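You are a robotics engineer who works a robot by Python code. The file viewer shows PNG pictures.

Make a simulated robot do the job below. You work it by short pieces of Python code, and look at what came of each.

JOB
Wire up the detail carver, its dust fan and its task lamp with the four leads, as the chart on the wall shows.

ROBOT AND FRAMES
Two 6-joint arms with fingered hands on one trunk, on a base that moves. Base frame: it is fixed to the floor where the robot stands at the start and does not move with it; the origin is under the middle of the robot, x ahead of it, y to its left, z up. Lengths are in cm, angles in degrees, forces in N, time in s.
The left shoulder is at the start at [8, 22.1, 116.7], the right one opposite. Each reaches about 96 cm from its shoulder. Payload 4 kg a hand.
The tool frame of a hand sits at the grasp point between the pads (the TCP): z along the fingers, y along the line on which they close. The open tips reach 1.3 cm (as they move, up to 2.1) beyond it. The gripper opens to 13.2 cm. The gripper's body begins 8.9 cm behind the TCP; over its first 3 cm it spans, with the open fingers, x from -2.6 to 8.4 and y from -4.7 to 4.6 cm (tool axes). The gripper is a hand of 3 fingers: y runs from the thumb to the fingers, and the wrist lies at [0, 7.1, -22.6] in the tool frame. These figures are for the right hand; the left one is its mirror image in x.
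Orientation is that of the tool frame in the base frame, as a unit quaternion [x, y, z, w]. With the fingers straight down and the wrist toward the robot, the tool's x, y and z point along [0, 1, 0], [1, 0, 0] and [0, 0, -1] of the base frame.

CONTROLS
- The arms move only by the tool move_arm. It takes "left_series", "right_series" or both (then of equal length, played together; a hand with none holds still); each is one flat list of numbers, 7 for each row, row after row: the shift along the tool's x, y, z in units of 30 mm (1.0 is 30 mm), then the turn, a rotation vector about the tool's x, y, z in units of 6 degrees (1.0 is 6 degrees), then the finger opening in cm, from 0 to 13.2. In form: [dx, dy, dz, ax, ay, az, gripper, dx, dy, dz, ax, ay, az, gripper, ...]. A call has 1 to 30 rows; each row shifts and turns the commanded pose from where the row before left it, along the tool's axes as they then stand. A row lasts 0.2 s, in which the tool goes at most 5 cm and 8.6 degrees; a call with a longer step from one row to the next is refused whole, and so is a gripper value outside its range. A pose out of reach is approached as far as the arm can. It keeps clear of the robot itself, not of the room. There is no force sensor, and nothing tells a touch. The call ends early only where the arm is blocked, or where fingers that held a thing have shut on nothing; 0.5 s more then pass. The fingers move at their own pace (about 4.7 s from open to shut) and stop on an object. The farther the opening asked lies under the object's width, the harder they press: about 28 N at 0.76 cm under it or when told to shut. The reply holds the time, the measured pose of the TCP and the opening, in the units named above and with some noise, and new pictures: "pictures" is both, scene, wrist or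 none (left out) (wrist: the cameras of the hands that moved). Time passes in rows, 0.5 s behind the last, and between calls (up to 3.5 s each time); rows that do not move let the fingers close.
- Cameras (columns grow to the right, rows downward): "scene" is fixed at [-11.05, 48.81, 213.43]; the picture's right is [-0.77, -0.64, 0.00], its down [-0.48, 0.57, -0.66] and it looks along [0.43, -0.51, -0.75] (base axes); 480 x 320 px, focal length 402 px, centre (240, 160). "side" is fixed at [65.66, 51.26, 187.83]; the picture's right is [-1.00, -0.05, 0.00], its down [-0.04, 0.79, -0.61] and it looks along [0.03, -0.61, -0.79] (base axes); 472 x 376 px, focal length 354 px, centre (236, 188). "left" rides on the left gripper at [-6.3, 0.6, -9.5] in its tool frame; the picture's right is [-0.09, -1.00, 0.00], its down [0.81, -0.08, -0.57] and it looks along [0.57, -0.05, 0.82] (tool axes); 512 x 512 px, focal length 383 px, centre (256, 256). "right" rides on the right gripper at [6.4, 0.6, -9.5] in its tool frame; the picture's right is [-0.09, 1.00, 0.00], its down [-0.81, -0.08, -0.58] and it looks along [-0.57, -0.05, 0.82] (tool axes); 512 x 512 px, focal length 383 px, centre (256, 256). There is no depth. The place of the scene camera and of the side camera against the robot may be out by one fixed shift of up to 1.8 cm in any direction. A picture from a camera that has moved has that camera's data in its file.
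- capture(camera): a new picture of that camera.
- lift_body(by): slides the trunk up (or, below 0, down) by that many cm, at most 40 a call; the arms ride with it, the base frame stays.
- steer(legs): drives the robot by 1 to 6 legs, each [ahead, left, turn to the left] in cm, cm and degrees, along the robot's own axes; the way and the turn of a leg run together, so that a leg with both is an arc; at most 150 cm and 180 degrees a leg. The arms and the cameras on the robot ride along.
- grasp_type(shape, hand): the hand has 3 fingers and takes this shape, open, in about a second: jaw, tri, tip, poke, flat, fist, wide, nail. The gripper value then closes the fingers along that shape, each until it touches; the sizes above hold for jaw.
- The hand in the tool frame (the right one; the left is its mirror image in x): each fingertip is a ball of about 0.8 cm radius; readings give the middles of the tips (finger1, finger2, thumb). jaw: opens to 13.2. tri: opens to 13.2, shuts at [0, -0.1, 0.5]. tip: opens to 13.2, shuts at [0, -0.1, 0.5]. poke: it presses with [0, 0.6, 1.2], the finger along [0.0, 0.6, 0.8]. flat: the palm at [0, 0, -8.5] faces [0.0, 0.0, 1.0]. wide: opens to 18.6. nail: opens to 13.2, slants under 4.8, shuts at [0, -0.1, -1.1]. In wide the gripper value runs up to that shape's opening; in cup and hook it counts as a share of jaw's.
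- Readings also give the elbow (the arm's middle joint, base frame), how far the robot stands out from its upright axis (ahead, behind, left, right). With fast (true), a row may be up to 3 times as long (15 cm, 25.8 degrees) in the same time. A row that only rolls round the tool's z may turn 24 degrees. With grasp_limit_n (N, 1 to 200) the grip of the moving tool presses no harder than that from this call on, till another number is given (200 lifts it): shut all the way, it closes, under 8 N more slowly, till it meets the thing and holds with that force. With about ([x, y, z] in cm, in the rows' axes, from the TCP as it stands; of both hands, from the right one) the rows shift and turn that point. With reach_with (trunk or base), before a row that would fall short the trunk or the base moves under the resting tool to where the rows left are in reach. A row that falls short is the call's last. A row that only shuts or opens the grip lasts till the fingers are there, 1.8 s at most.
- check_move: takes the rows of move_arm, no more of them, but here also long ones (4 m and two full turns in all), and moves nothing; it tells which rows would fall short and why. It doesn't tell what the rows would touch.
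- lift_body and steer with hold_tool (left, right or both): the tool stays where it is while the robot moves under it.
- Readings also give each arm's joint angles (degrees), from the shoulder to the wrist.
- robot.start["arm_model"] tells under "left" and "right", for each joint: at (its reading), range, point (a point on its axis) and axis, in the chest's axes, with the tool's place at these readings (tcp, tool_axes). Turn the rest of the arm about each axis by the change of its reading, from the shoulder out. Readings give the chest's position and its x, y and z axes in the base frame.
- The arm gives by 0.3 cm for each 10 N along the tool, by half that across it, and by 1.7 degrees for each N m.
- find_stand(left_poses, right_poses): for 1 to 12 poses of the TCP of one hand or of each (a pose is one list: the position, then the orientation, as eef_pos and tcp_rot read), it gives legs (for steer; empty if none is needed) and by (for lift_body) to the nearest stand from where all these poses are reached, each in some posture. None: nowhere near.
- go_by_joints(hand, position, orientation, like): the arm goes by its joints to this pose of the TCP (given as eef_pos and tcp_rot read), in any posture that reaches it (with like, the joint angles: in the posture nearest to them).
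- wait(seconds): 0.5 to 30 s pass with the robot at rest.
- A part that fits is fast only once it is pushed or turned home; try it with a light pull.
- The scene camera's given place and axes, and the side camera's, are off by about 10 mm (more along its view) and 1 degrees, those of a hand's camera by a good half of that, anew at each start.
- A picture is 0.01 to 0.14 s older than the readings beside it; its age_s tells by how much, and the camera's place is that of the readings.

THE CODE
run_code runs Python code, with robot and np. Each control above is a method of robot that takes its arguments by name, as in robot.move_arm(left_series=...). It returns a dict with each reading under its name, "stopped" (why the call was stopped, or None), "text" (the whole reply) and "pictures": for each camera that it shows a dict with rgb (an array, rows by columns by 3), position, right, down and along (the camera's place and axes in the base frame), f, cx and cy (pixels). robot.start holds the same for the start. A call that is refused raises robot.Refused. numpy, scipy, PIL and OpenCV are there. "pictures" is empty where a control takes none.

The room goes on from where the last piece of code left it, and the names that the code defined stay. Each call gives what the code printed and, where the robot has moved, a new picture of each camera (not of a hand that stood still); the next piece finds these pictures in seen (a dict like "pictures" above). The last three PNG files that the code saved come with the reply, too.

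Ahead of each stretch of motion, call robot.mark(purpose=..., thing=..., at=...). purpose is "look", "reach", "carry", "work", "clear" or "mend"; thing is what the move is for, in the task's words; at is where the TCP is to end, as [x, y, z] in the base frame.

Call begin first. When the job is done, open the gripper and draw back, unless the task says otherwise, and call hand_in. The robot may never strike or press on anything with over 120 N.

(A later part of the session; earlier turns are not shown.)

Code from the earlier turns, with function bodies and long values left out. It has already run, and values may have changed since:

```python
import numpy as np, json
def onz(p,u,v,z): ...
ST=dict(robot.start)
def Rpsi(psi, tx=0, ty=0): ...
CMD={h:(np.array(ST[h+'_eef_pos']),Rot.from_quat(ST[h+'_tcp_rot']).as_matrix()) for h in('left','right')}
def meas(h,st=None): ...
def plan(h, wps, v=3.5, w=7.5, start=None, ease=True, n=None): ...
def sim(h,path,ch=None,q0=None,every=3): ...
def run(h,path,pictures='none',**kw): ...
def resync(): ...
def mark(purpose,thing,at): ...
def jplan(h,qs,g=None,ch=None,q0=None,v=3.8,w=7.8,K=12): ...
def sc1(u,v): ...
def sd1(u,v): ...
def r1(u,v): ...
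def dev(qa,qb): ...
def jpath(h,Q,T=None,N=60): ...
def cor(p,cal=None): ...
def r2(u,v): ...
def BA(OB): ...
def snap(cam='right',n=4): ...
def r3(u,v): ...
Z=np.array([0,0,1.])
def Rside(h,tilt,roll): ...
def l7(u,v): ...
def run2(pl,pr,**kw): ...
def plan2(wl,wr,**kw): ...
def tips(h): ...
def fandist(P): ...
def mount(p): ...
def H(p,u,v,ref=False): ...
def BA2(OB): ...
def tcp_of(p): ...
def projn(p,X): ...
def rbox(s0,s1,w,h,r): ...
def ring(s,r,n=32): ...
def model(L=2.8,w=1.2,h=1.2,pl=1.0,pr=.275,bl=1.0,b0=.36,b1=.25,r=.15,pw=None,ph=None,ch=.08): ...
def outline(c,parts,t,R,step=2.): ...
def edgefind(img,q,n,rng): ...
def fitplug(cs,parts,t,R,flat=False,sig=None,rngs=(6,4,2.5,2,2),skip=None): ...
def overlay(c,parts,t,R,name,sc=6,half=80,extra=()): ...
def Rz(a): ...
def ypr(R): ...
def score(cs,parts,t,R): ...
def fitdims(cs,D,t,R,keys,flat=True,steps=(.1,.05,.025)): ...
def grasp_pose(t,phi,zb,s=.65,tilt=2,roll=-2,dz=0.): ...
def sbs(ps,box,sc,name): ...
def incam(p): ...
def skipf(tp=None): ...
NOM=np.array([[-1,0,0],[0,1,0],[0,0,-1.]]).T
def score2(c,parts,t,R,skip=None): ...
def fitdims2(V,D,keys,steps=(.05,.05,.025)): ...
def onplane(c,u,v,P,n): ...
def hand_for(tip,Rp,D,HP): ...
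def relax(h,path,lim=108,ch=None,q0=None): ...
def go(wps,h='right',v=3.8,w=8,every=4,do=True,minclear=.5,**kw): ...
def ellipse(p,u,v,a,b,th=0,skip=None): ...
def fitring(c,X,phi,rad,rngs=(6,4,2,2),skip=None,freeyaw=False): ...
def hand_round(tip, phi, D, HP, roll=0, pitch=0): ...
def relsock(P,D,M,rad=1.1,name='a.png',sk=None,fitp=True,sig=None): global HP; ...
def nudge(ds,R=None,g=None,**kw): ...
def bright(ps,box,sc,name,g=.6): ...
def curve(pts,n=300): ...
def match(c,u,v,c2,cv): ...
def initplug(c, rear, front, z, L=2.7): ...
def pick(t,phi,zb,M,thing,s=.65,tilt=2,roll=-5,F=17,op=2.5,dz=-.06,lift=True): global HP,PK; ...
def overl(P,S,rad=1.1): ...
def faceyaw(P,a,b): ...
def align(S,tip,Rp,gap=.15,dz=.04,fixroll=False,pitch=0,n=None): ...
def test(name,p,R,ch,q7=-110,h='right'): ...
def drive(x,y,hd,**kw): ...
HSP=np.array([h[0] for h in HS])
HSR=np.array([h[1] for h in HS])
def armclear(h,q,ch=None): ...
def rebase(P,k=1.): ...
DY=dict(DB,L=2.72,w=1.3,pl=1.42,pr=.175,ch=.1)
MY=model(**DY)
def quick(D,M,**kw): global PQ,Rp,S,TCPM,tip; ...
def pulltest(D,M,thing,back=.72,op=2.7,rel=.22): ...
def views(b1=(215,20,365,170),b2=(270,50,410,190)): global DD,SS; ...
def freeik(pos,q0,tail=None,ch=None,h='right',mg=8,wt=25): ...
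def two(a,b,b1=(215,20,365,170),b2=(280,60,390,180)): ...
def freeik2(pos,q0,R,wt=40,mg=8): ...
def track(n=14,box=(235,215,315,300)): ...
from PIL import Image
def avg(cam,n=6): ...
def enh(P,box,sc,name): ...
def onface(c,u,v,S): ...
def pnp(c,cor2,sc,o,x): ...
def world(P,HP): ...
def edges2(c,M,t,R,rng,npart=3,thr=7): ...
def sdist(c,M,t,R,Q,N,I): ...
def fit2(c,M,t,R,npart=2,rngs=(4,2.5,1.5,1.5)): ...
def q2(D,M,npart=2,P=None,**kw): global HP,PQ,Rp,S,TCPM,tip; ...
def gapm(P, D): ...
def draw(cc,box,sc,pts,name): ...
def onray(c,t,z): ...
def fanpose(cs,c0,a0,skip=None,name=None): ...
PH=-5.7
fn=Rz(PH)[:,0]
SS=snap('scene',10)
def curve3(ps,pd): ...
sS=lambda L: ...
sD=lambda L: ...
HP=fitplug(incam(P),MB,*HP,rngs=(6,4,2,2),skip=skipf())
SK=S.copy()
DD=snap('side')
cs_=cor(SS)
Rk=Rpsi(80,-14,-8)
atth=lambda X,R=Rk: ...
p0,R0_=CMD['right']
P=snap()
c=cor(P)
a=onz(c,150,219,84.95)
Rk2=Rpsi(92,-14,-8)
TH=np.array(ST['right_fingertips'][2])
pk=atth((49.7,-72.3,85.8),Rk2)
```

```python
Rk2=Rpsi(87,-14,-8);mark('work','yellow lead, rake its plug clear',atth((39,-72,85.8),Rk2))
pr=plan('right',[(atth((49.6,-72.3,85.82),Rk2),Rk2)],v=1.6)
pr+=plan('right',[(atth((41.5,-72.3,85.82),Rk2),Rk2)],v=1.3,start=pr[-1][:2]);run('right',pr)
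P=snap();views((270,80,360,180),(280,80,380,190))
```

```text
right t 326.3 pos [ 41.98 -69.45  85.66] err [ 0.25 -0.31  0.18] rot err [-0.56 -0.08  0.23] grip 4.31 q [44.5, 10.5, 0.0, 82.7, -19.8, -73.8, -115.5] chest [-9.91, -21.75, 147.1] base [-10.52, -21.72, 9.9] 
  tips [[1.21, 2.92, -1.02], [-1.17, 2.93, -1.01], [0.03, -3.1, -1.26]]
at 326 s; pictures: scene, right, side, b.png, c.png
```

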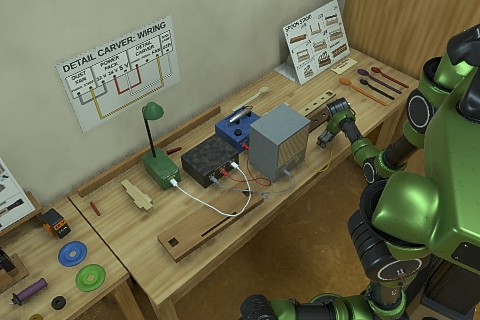

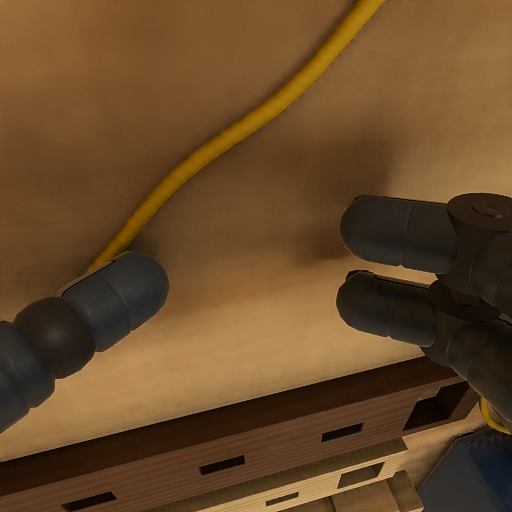

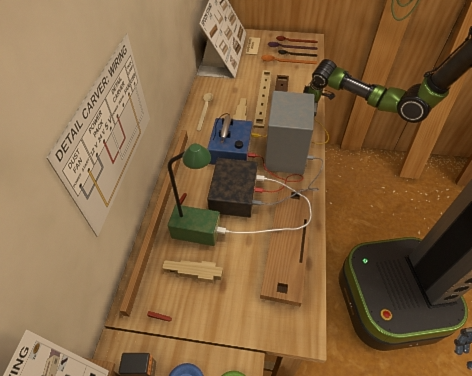

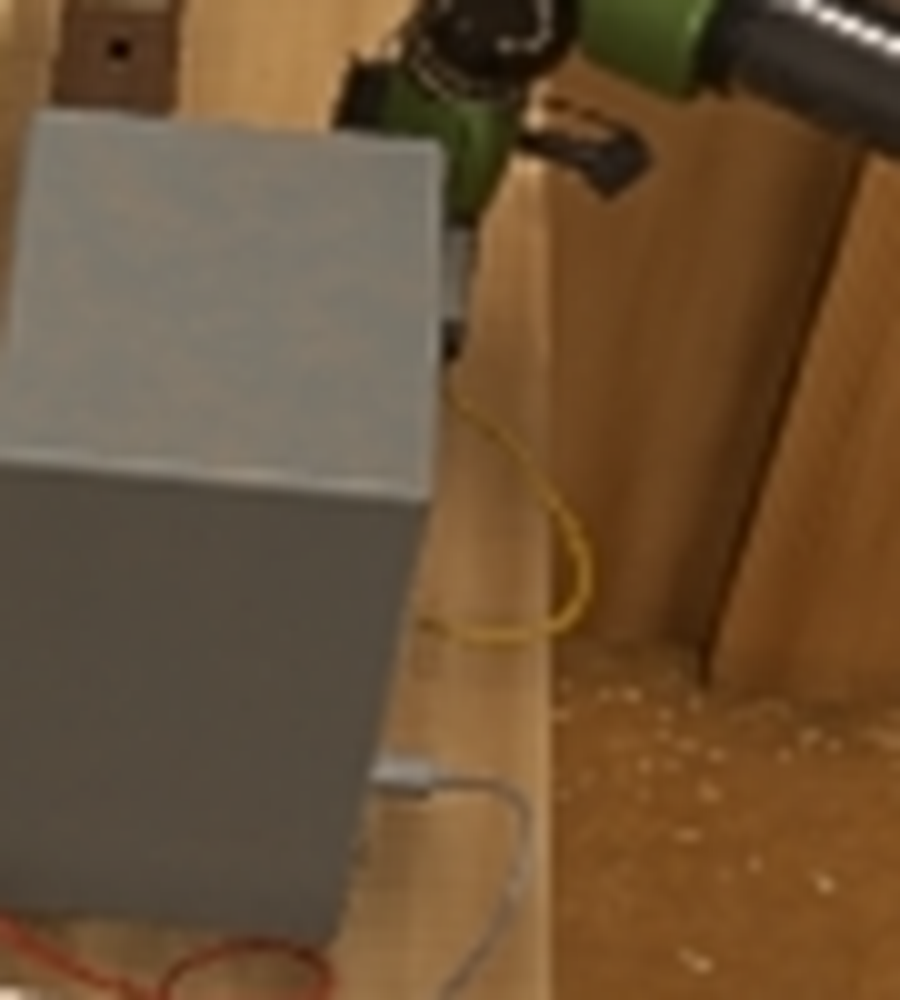

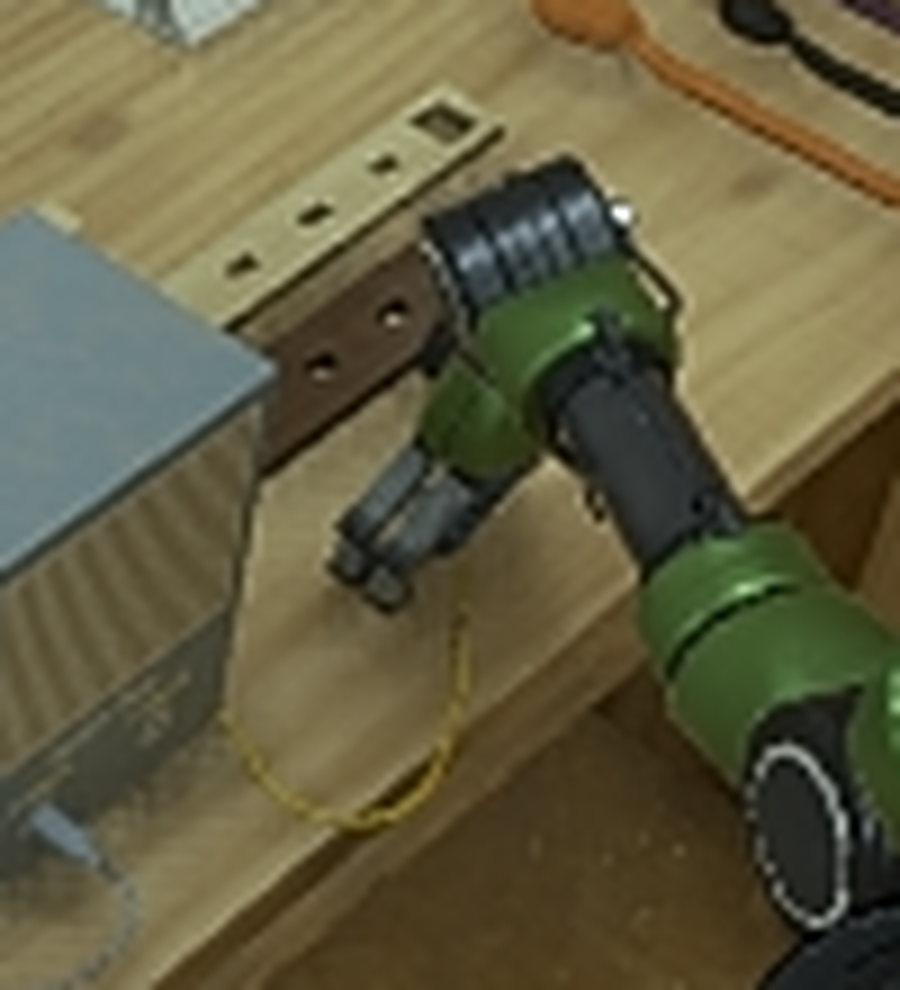

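```python
run('right',plan('right',[(atth((38,-71.5,85.85),Rk2),Rk2)],v=1.3))
pg,Rg=grasp_pose((43.5,-77,85.6),-45,84.95,.6,7,-4);mark('reach','free yellow plug',pg)
go([(atth((38.5,-71.3,88.5),Rk2),Rk2,4.),(pg+[-1.2,1.2,6],Rg,2.8)],v=2.5)
P=snap();Image.fromarray(P['rgb']).resize((1024,1024),Image.LANCZOS).save('a.png');views((270,80,360,180),(280,80,380,190))
```

```text
right t 327.5 pos [ 38.6  -68.66  85.62] err [ 0.37 -0.32  0.11] rot err [-0.68 -0.19  0.21] grip 4.25 q [46.3, 5.3, 0.0, 89.3, -19.1, -74.5, -117.7] chest [-9.83, -21.86, 147.16] base [-10.52, -21.72, 9.9] 
  tips [[1.21, 2.92, -1.02], [-1.17, 2.93, -1.01], [0.03, -3.1, -1.26]]
0 [ 38.4 -68.2  86.9] [  46.    5.    0.   91.  -19.  -77. -118.] e 0.0 m 38 elb [  7. -46. 110.] wr [ 35. -67. 110.]
4 [ 40.8 -70.9  90.3] [ 42.  11.   0.  89. -31. -91. -95.] e 0.0 m 24 elb [ 11. -48. 111.] wr [ 40. -66. 113.]
7 [ 42.9 -76.2  90.8] [ 43.  21.   0.  75. -37. -97. -80.] e 0.0 m 18 elb [ 16. -52. 114.] wr [ 45. -70. 114.]
rows 8 margin 18.2 arm-fan 6.2 every row is in reach
right t 330.4 pos [ 43.05 -76.3   90.74] err [ 0.14 -0.07 -0.04] rot err [0.04 0.07 0.09] grip 2.92 q [43.2, 21.1, 0.0, 75.4, -36.9, -96.8, -79.8] chest [-9.77, -21.94, 147.28] base [-10.52, -21.72, 9.9] 
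  tips [[1.23, 2.28, -1.1], [-1.18, 2.16, -1.14], [-0.05, -2.3, -1.23]]
at 330 s; pictures: scene, right, side, a.png, b.png, c.png
```

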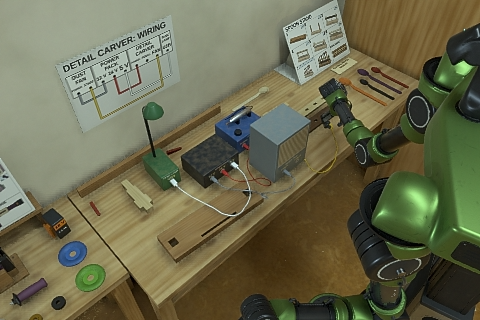

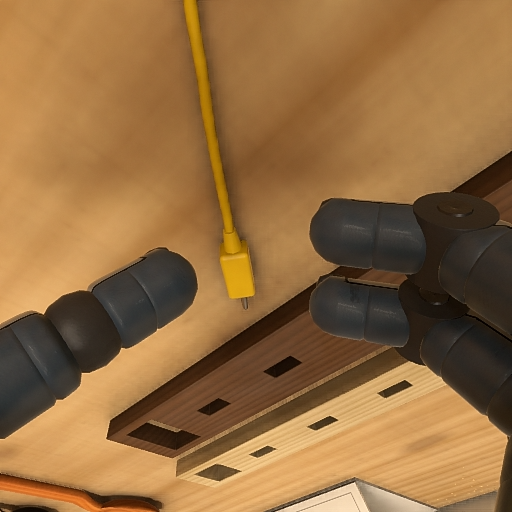

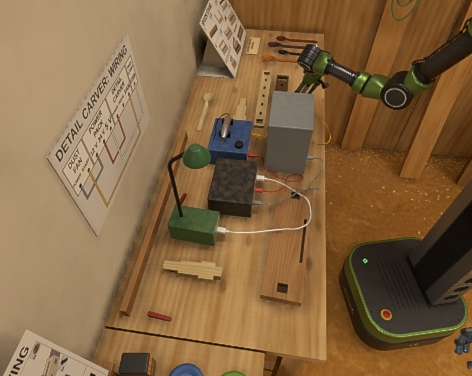

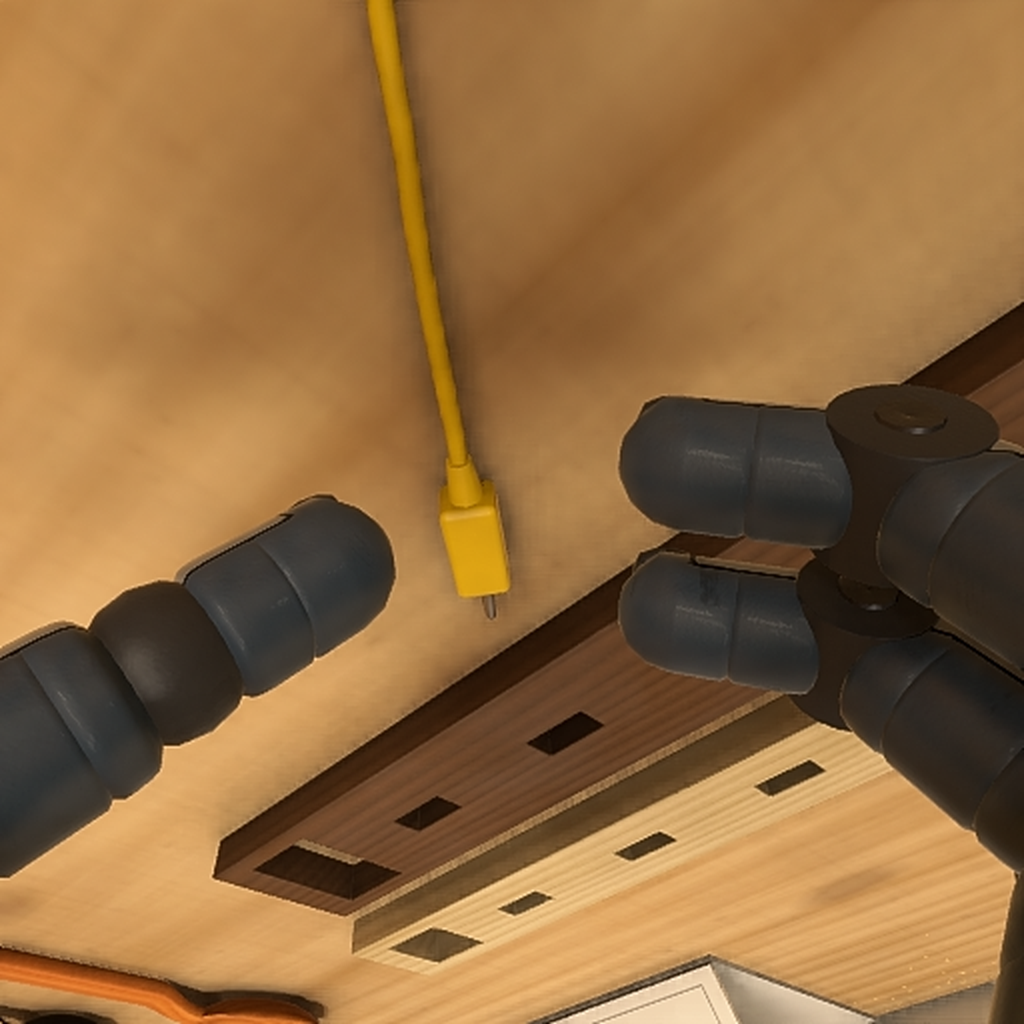

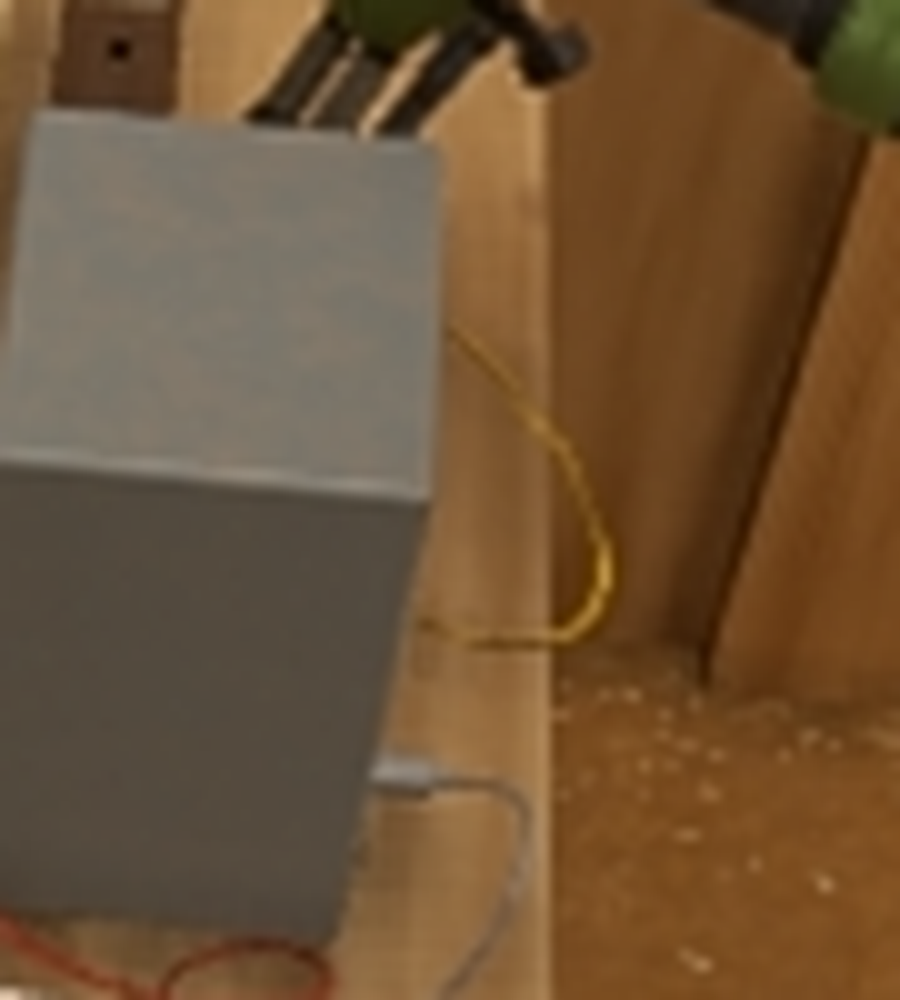

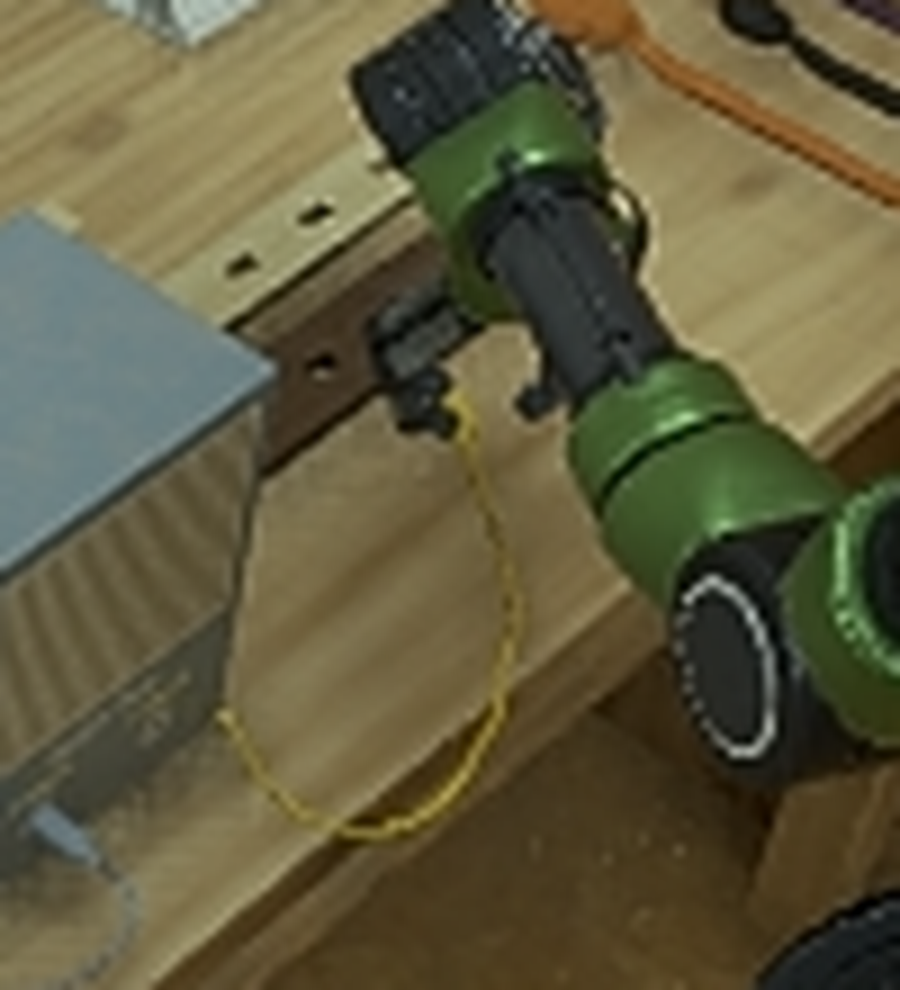

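```python
c=cor(P);t,R=initplug(c,(229,231),(242,297),85.6);t,R=fitplug(c,MY,t,R,flat=True,rngs=(6,4,2,2),skip=skipf());print(t,ypr(R));phi=ypr(R)[0]
tg=onray(c,t,85.6);pg,Rg=grasp_pose(tg,phi,84.95,.6,7,-3.5);test('y2',pg,Rg,None)
a=np.array([51.2,-72.83,0]);print([(round(float((a-(pg+Rg@x))@Rz(-5.6)[:,0]-r),1),round(float((pg+Rg@x)[2]-r),1)) for x,r in zip(HSP[:6],HSR)])
run('right',plan('right',[(pg+2.6*Z,Rg,2.3)],v=2))
P=snap();c=cor(P);t,R=fitplug(c,MY,tg,R,flat=True,rngs=(10,6,4,2,2),skip=skipf());print(t,ypr(R));overlay(c,MY,t,R,'a.png',sc=5,half=95)
```

```text
fit n 93 median px 0.2
[ 45.47 -79.98  85.23] [-42.7  -0.   -0. ]
   y2 [ 45.  32.   0.  48. -38. -81. -73.] e 0.0 m 34 fan 8.8
[(1.8, 85.3), (3.7, 85.0), (0.6, 86.3), (2.5, 86.0), (-0.1, 88.9), (1.7, 88.6)]
right t 331.8 pos [ 46.06 -80.23  87.34] err [ 0.16 -0.07 -0.05] rot err [ 0.26 -0.24 -0.11] grip 2.35 q [45.0, 30.1, 0.0, 55.6, -36.9, -85.9, -76.3] chest [-9.75, -21.97, 147.28] base [-10.52, -21.72, 9.9] 
  tips [[1.16, 1.85, -1.05], [-1.2, 1.88, -1.07], [-0.06, -1.92, -1.21]]
fit n 152 median px 0.21
[ 45.23 -79.77  85.54] [-42.71   0.    -0.  ]
at 332 s; pictures: scene, right, side, a.png
```

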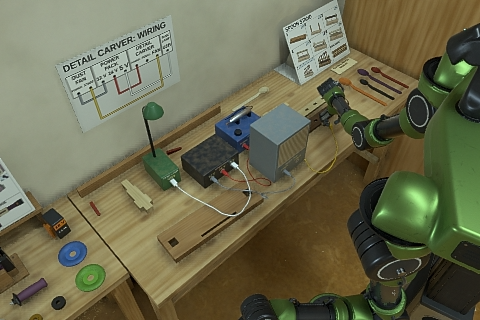

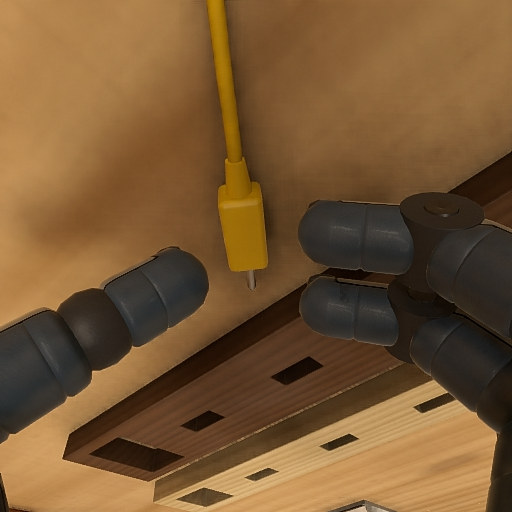

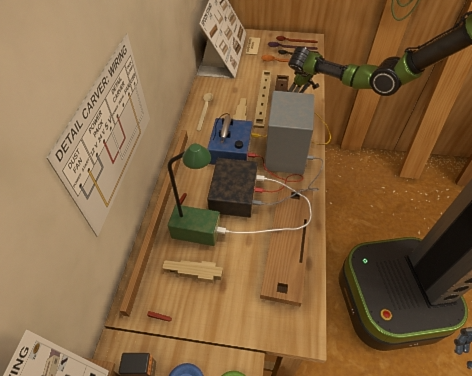

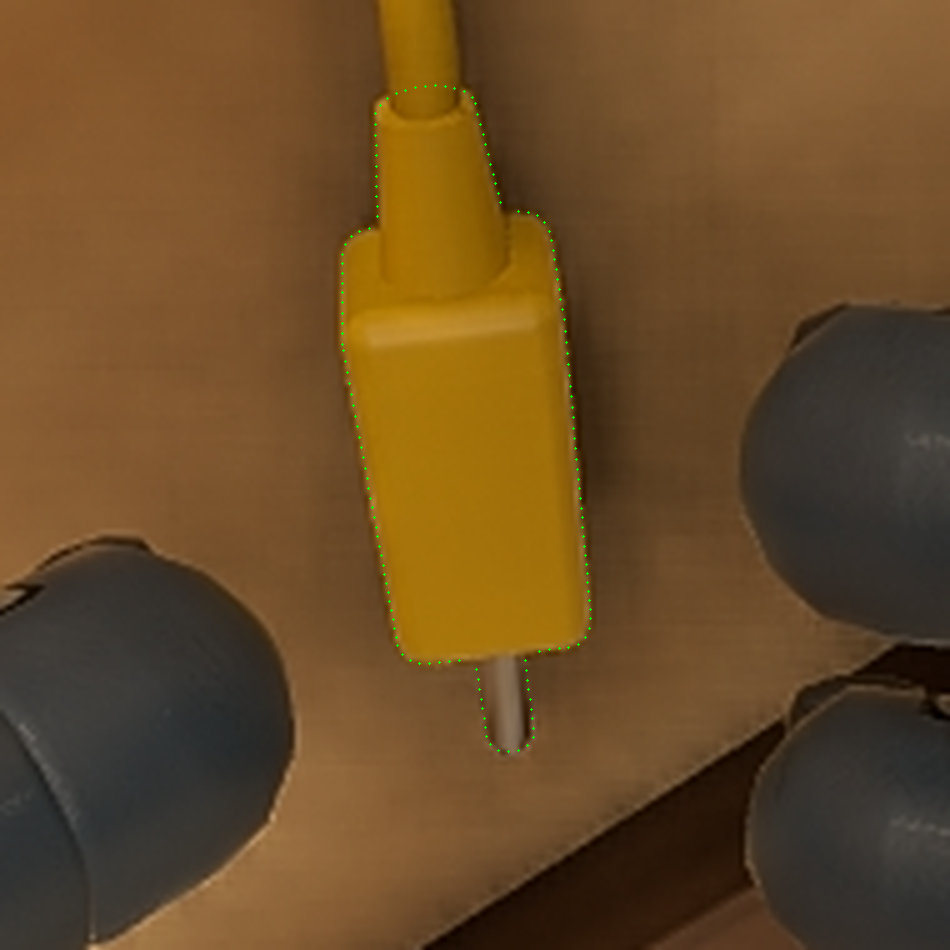

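```python
tg=onray(c,t,85.62);off=(tcp_of(P)[0]+P['tcp'][0])/2-CMD['right'][0];print(tg,off)
pick(tg-off*[1,1,0],ypr(R)[0],84.95,MY,'free yellow plug',s=.55,tilt=7.5,roll=-3.5,F=17,op=2.2,dz=-.1)
HP=fitplug(incam(PK),MY,*HP,rngs=(6,4,2,2),skip=skipf());print(HP[0],ypr(NOM.T@HP[1]));overlay(incam(PK),MY,*HP,'a.png',sc=5,half=95)
print([(np.array(x)-HP[0])@HP[1] for x in ST['right_fingertips']])
SPW=SK.copy();SK=SPW-8*Rz(PH)[:,1];SK[2]=89.24;test('seat',*hand_round(SK+fn*1.42,PH,DY,HP,-3),None)
```

```text
[ 45.19 -79.73  85.62] [ 0.17 -0.07 -0.09]
right t 336.0 pos [ 45.67 -80.05  87.88] err [ 0.06 -0.   -0.13] rot err [ 0.17 -0.06 -0.2 ] grip 0.89 q [44.9, 28.8, 0.0, 58.5, -37.0, -86.9, -77.0] chest [-9.75, -21.97, 147.28] base [-10.52, -21.72, 9.9] 
  tips [[1.21, 1.14, -1.14], [-1.17, 1.13, -1.08], [-0.04, -1.23, -1.41]]
fit n 77 median px 0.27
[ 0.43  0.01 -0.8 ] [-6.05  4.32 -8.94]
fit n 77 median px 0.26
[ 0.43  0.01 -0.8 ] [-6.06  4.29 -9.01]
[array([-0.92,  0.99,  0.43]), array([1.45, 1.2 , 0.58]), array([ 0.55, -1.27,  0.46])]
   seat [  9.   1.   0.  97. -44. -93. -92.] e 0.0 m 22 fan -0.7
at 336 s; pictures: scene, right, side, a.png
```

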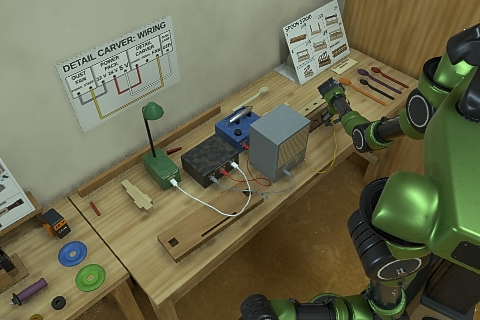

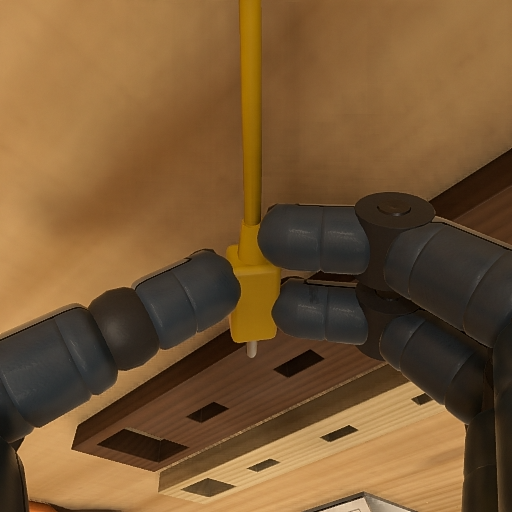

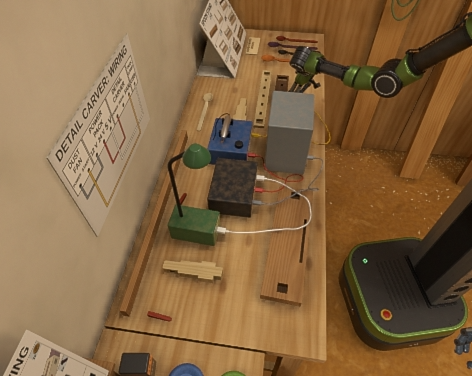

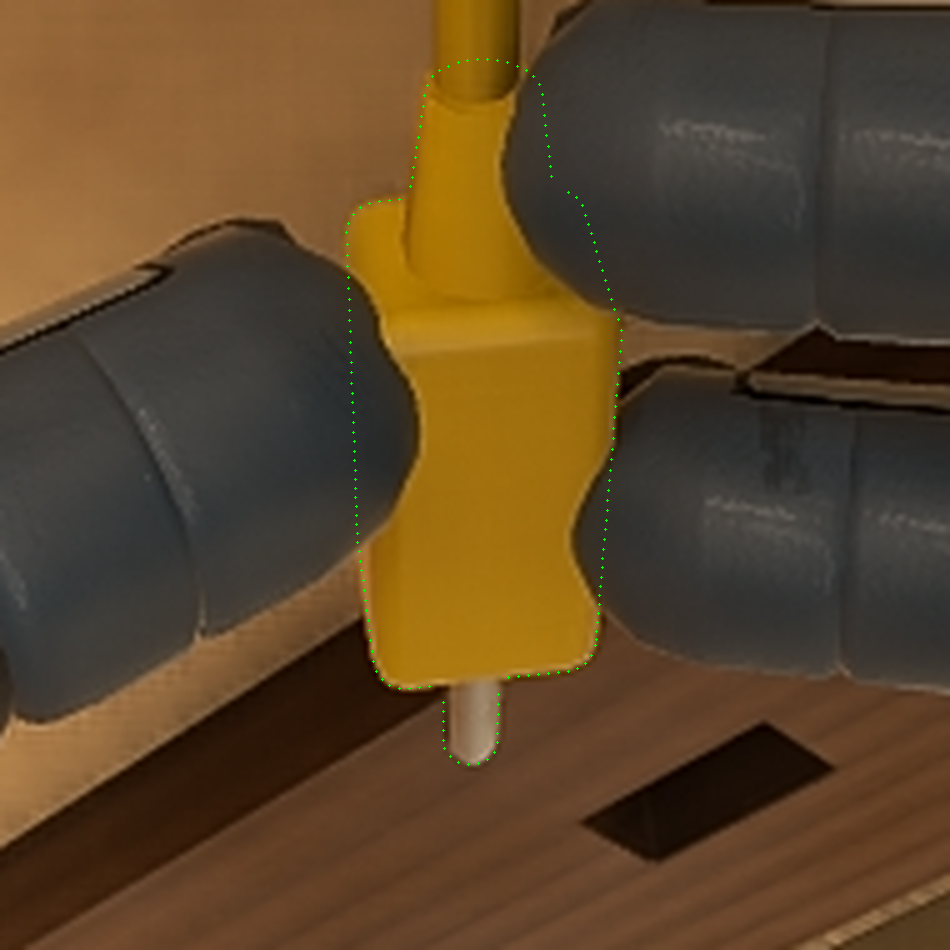

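```python
pp,Rr=hand_round(SK-fn*1.4+[0,0,.05],PH,DY,HP,-3,pitch=-1.);mark('carry','yellow lead to FAN START',pp)
go([((40,-70,93),Rpsi(65,-3,-8)),((36.5,-57,93),Rpsi(85,-3,-7)),(pp+[-1.2,-.5,1.5],Rr),(pp,Rr)],v=3.3)
P=snap(n=6);S,tip,Rp=relsock(P,DY,MY,sig=[.2,.2,.2,4,4,4])
views((240,80,380,220),(240,100,360,230))
```

```text
0 [ 44.8 -78.9  89. ] [ 44.  25.   0.  65. -37. -89. -81.] e 0.0 m 26 elb [ 18. -53. 115.] wr [ 46. -73. 112.]
4 [ 39.3 -68.3  93. ] [ 38.   6.   0.  99. -36. -93. -98.] e 0.0 m 22 elb [  9. -46. 110.] wr [ 39. -62. 116.]
8 [ 36.6 -55.7  92.9] [  22.   -7.    0.  113.  -37.  -93. -102.] e 0.0 m 22 elb [  1. -42. 110.] wr [ 34. -49. 115.]
11 [ 39.1 -50.   88.5] [  9.  -4.   0. 102. -44. -92. -91.] e 0.0 m 23 elb [  3. -42. 110.] wr [ 37. -42. 110.]
rows 12 margin 20.9 arm-fan 2.3 every row is in reach
right t 339.9 pos [ 39.49 -50.07  88.48] err [ 0.36 -0.08  0.02] rot err [0.08 0.03 0.13] grip 0.88 q [9.3, -4.0, 0.0, 102.0, -43.5, -92.3, -92.0] chest [-9.86, -21.8, 147.03] base [-10.52, -21.72, 9.9] 
  tips [[1.21, 1.14, -1.14], [-1.17, 1.13, -1.08], [-0.04, -1.23, -1.41]]
fit n 72 median px 0.21
ring [ 44.07 -50.42  89.3   -5.7 ] n 81 med 0.09
in hand [ 0.43  0.01 -0.8 ] [ -5.92   4.19 -10.23] tip [-3.68 -0.41 -0.5 ]
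tip rel socket [-1.05 -0.   -0.06] ypr [  0.28  -0.96 -13.13] tcp-cmd [ 0.26  0.03 -0.05]
at 340 s; pictures: scene, right, side, a.png, b.png, c.png
```

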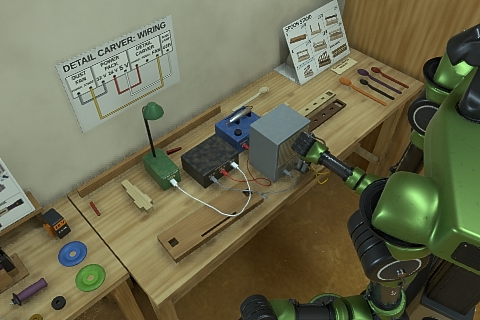

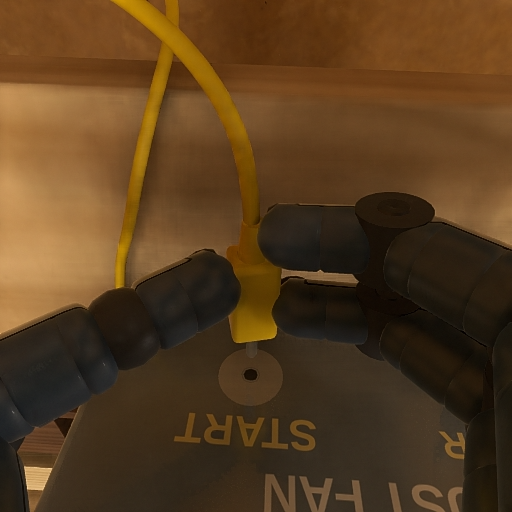

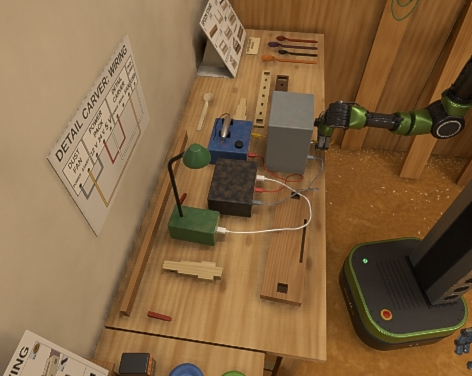

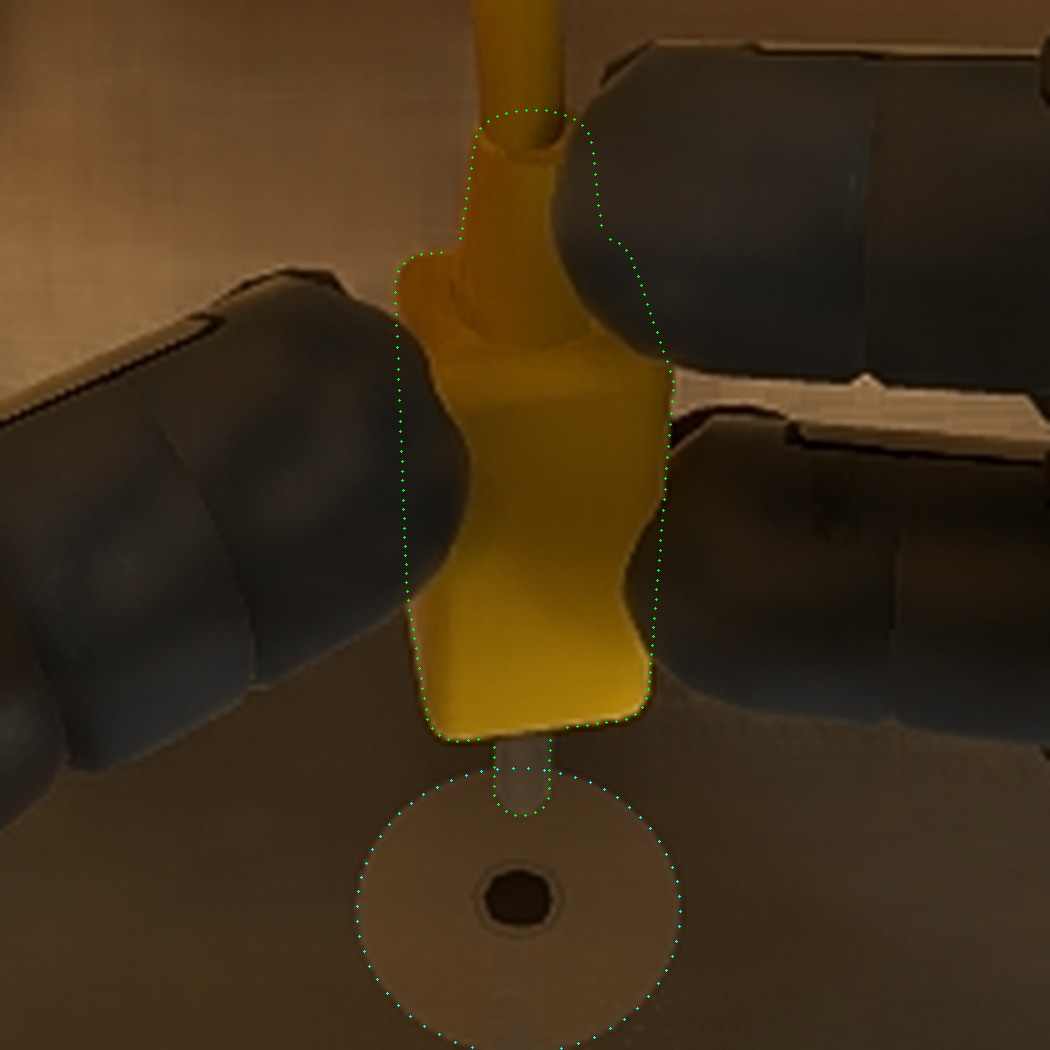

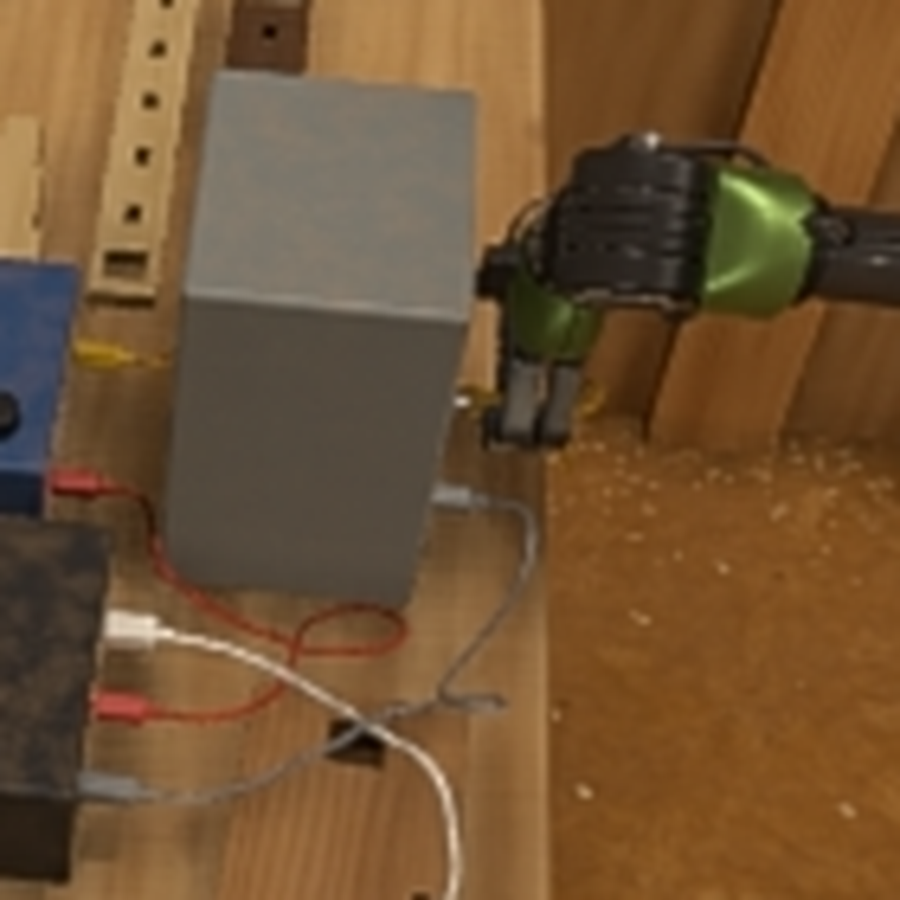

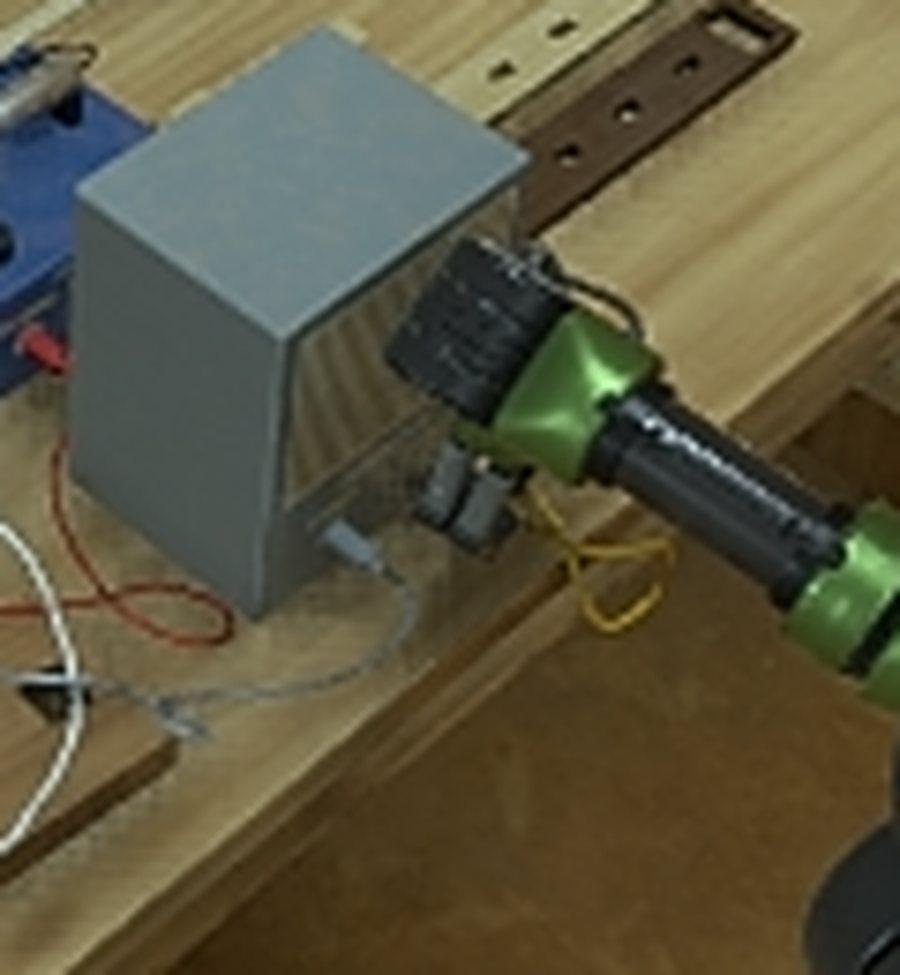

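```python
SK=S.copy();DF2=DD;mark('work','yellow plug into FAN START',CMD['right'][0]+Rz(PH)[:,0]*2.5)
nudge([(.5,0,0),(.97,0,0)]);d=quick(DY,MY);Pa=PQ
if abs(d[1])<.2 and abs(d[2]+.07)<.2:
    e=(-d[1]-.01,-d[2]-.07);nudge([(.05,*e),(.4,*e),(.8,*e)]);print(quick(DY,MY[:2]),gapm(PQ,DY))
bright([Pa,PQ],(200,295,300,395),6,'b.png')
```

```text
right t 340.9 pos [ 40.32 -50.26  88.3 ] err [ 0.22 -0.17 -0.16] rot err [0.08 0.03 0.13] grip 0.88 q [9.6, -2.6, 0.0, 100.5, -43.4, -92.0, -92.2] chest [-9.85, -21.81, 147.03] base [-10.52, -21.72, 9.9] 
  tips [[1.21, 1.14, -1.14], [-1.17, 1.13, -1.08], [-0.04, -1.23, -1.41]]
fit n 77 median px 0.18
ring [ 44.17 -50.49  89.36  -5.7 ] n 67 med 0.1
in hand [ 0.46  0.01 -0.83] [ -5.81   4.3  -10.41] tip [-3.65 -0.41 -0.52]
tip rel socket [-0.16 -0.09 -0.06] ypr [  0.34  -0.96 -13.27] tcp-cmd [ 0.32 -0.11 -0.02]
right t 341.9 pos [ 40.91 -50.17  88.39] err [ 0.01 -0.09 -0.06] rot err [0.09 0.14 0.01] grip 0.88 q [9.5, -1.6, 0.0, 99.4, -43.4, -92.1, -92.1] chest [-9.88, -21.82, 147.03] base [-10.52, -21.72, 9.9] 
  tips [[1.21, 1.14, -1.14], [-1.17, 1.13, -1.08], [-0.04, -1.23, -1.41]]
fit n 64 median px 0.13
ring [ 44.03 -50.36  89.29  -5.7 ] n 62 med 0.09
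in hand [ 0.48  0.01 -0.81] [ -6.38   4.35 -11.01] tip [-3.62 -0.45 -0.5 ]
tip rel socket [ 0.46 -0.02 -0.08] ypr [ -0.21  -0.77 -13.84] tcp-cmd [ 0.    0.03 -0.07]
[ 0.46 -0.02 -0.08] 1.085
at 342 s; pictures: scene, right, side, a.png, b.png
```

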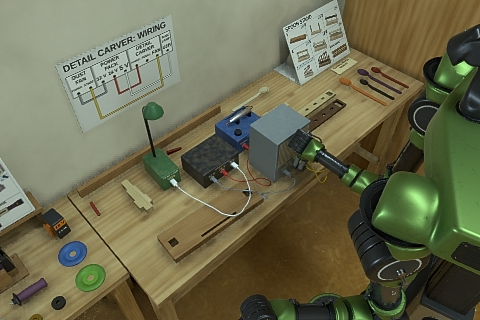

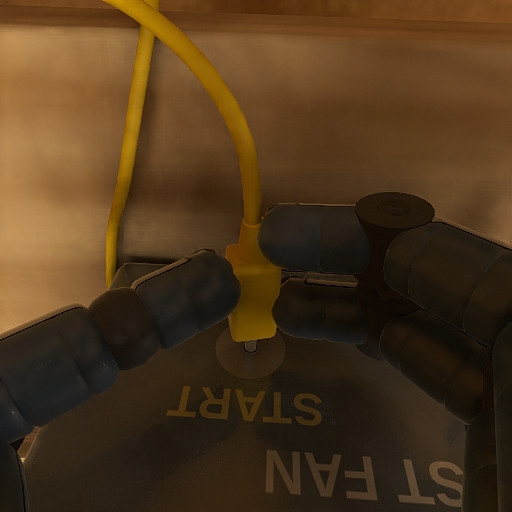

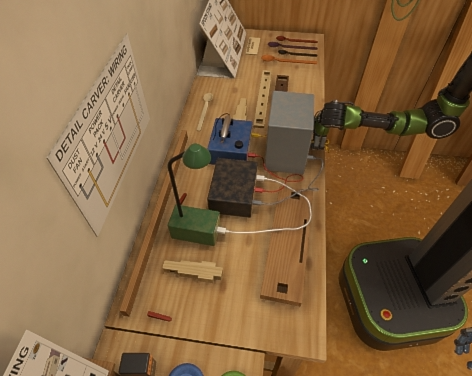

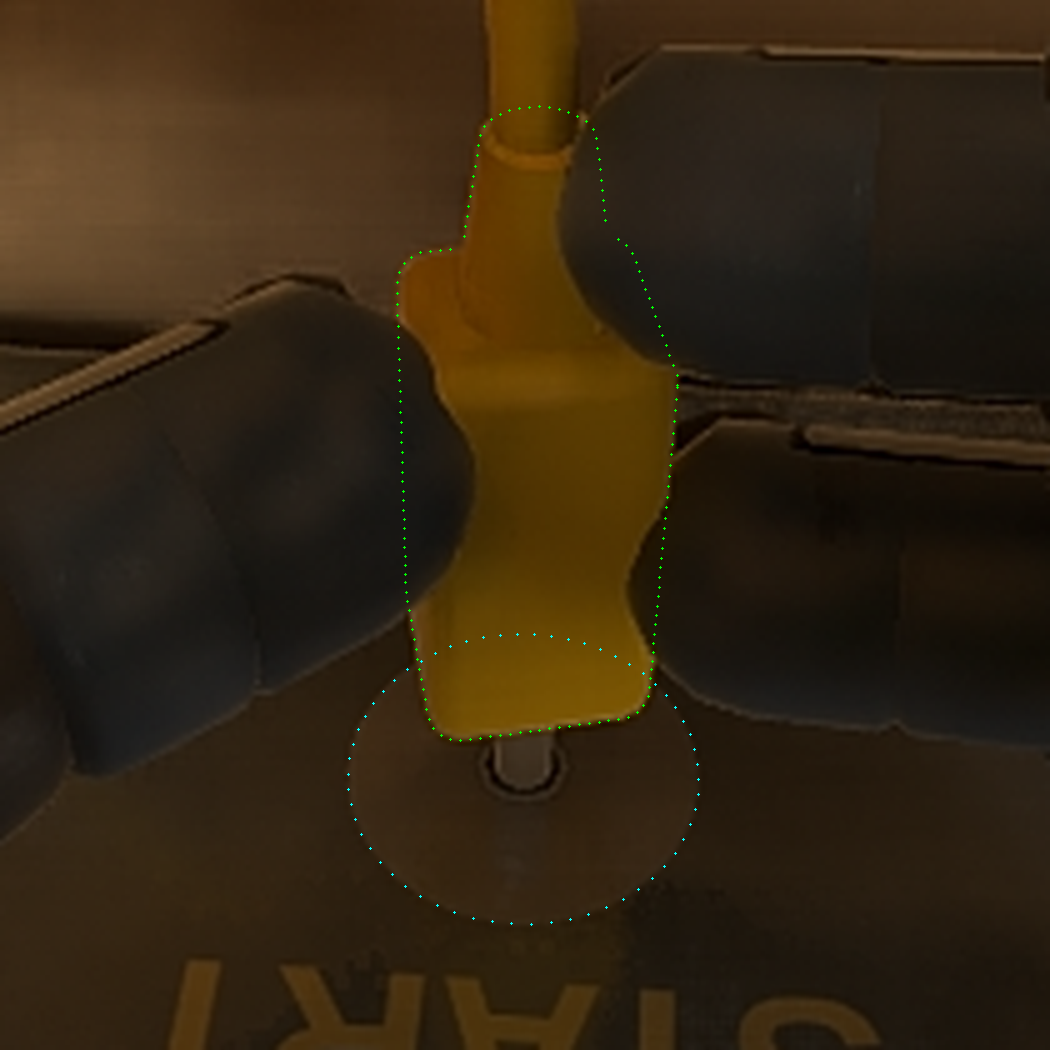

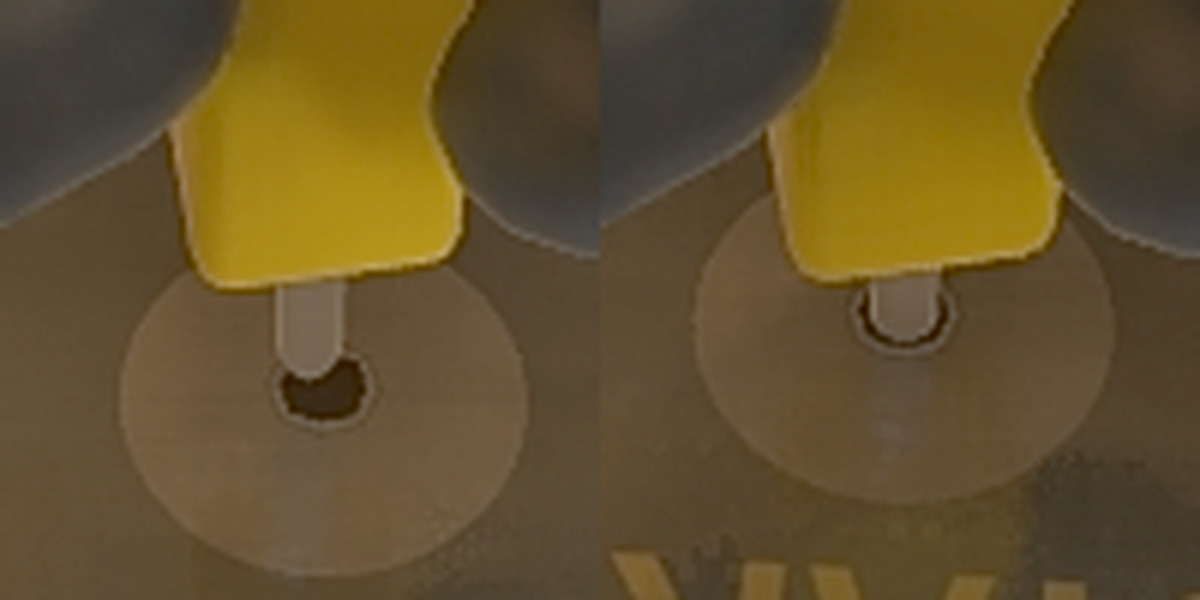

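```python
nudge([(.4,0,0),(.8,0,0),(1.15,0,0),(1.45,0,0)]);print(quick(DY,MY[:2]),gapm(PQ,DY))
DD=snap('side');sbs([DF2,DD],(265,85,345,180),7,'c.png')
```

```text
right t 343.2 pos [ 41.95 -50.24  88.35] err [-0.4  -0.01 -0.1 ] rot err [0.09 0.25 0.01] grip 0.89 q [9.7, 0.3, 0.0, 97.3, -43.4, -91.9, -92.0] chest [-9.99, -21.9, 147.18] base [-10.53, -21.72, 9.9] 
  tips [[1.21, 1.14, -1.14], [-1.17, 1.13, -1.08], [-0.03, -1.15, -1.52]]
fit n 65 median px 0.16
ring [ 44.13 -50.4   89.19  -5.7 ] n 35 med 0.1
in hand [ 0.55  0.02 -0.81] [ -6.67   3.54 -12.46] tip [-3.55 -0.46 -0.55]
tip rel socket [ 1.46 -0.03 -0.03] ypr [ -0.51  -1.58 -15.36] tcp-cmd [-0.26  0.02 -0.15]
[ 1.46 -0.03 -0.03] 0.036
at 343 s; pictures: scene, right, side, a.png, c.png
```

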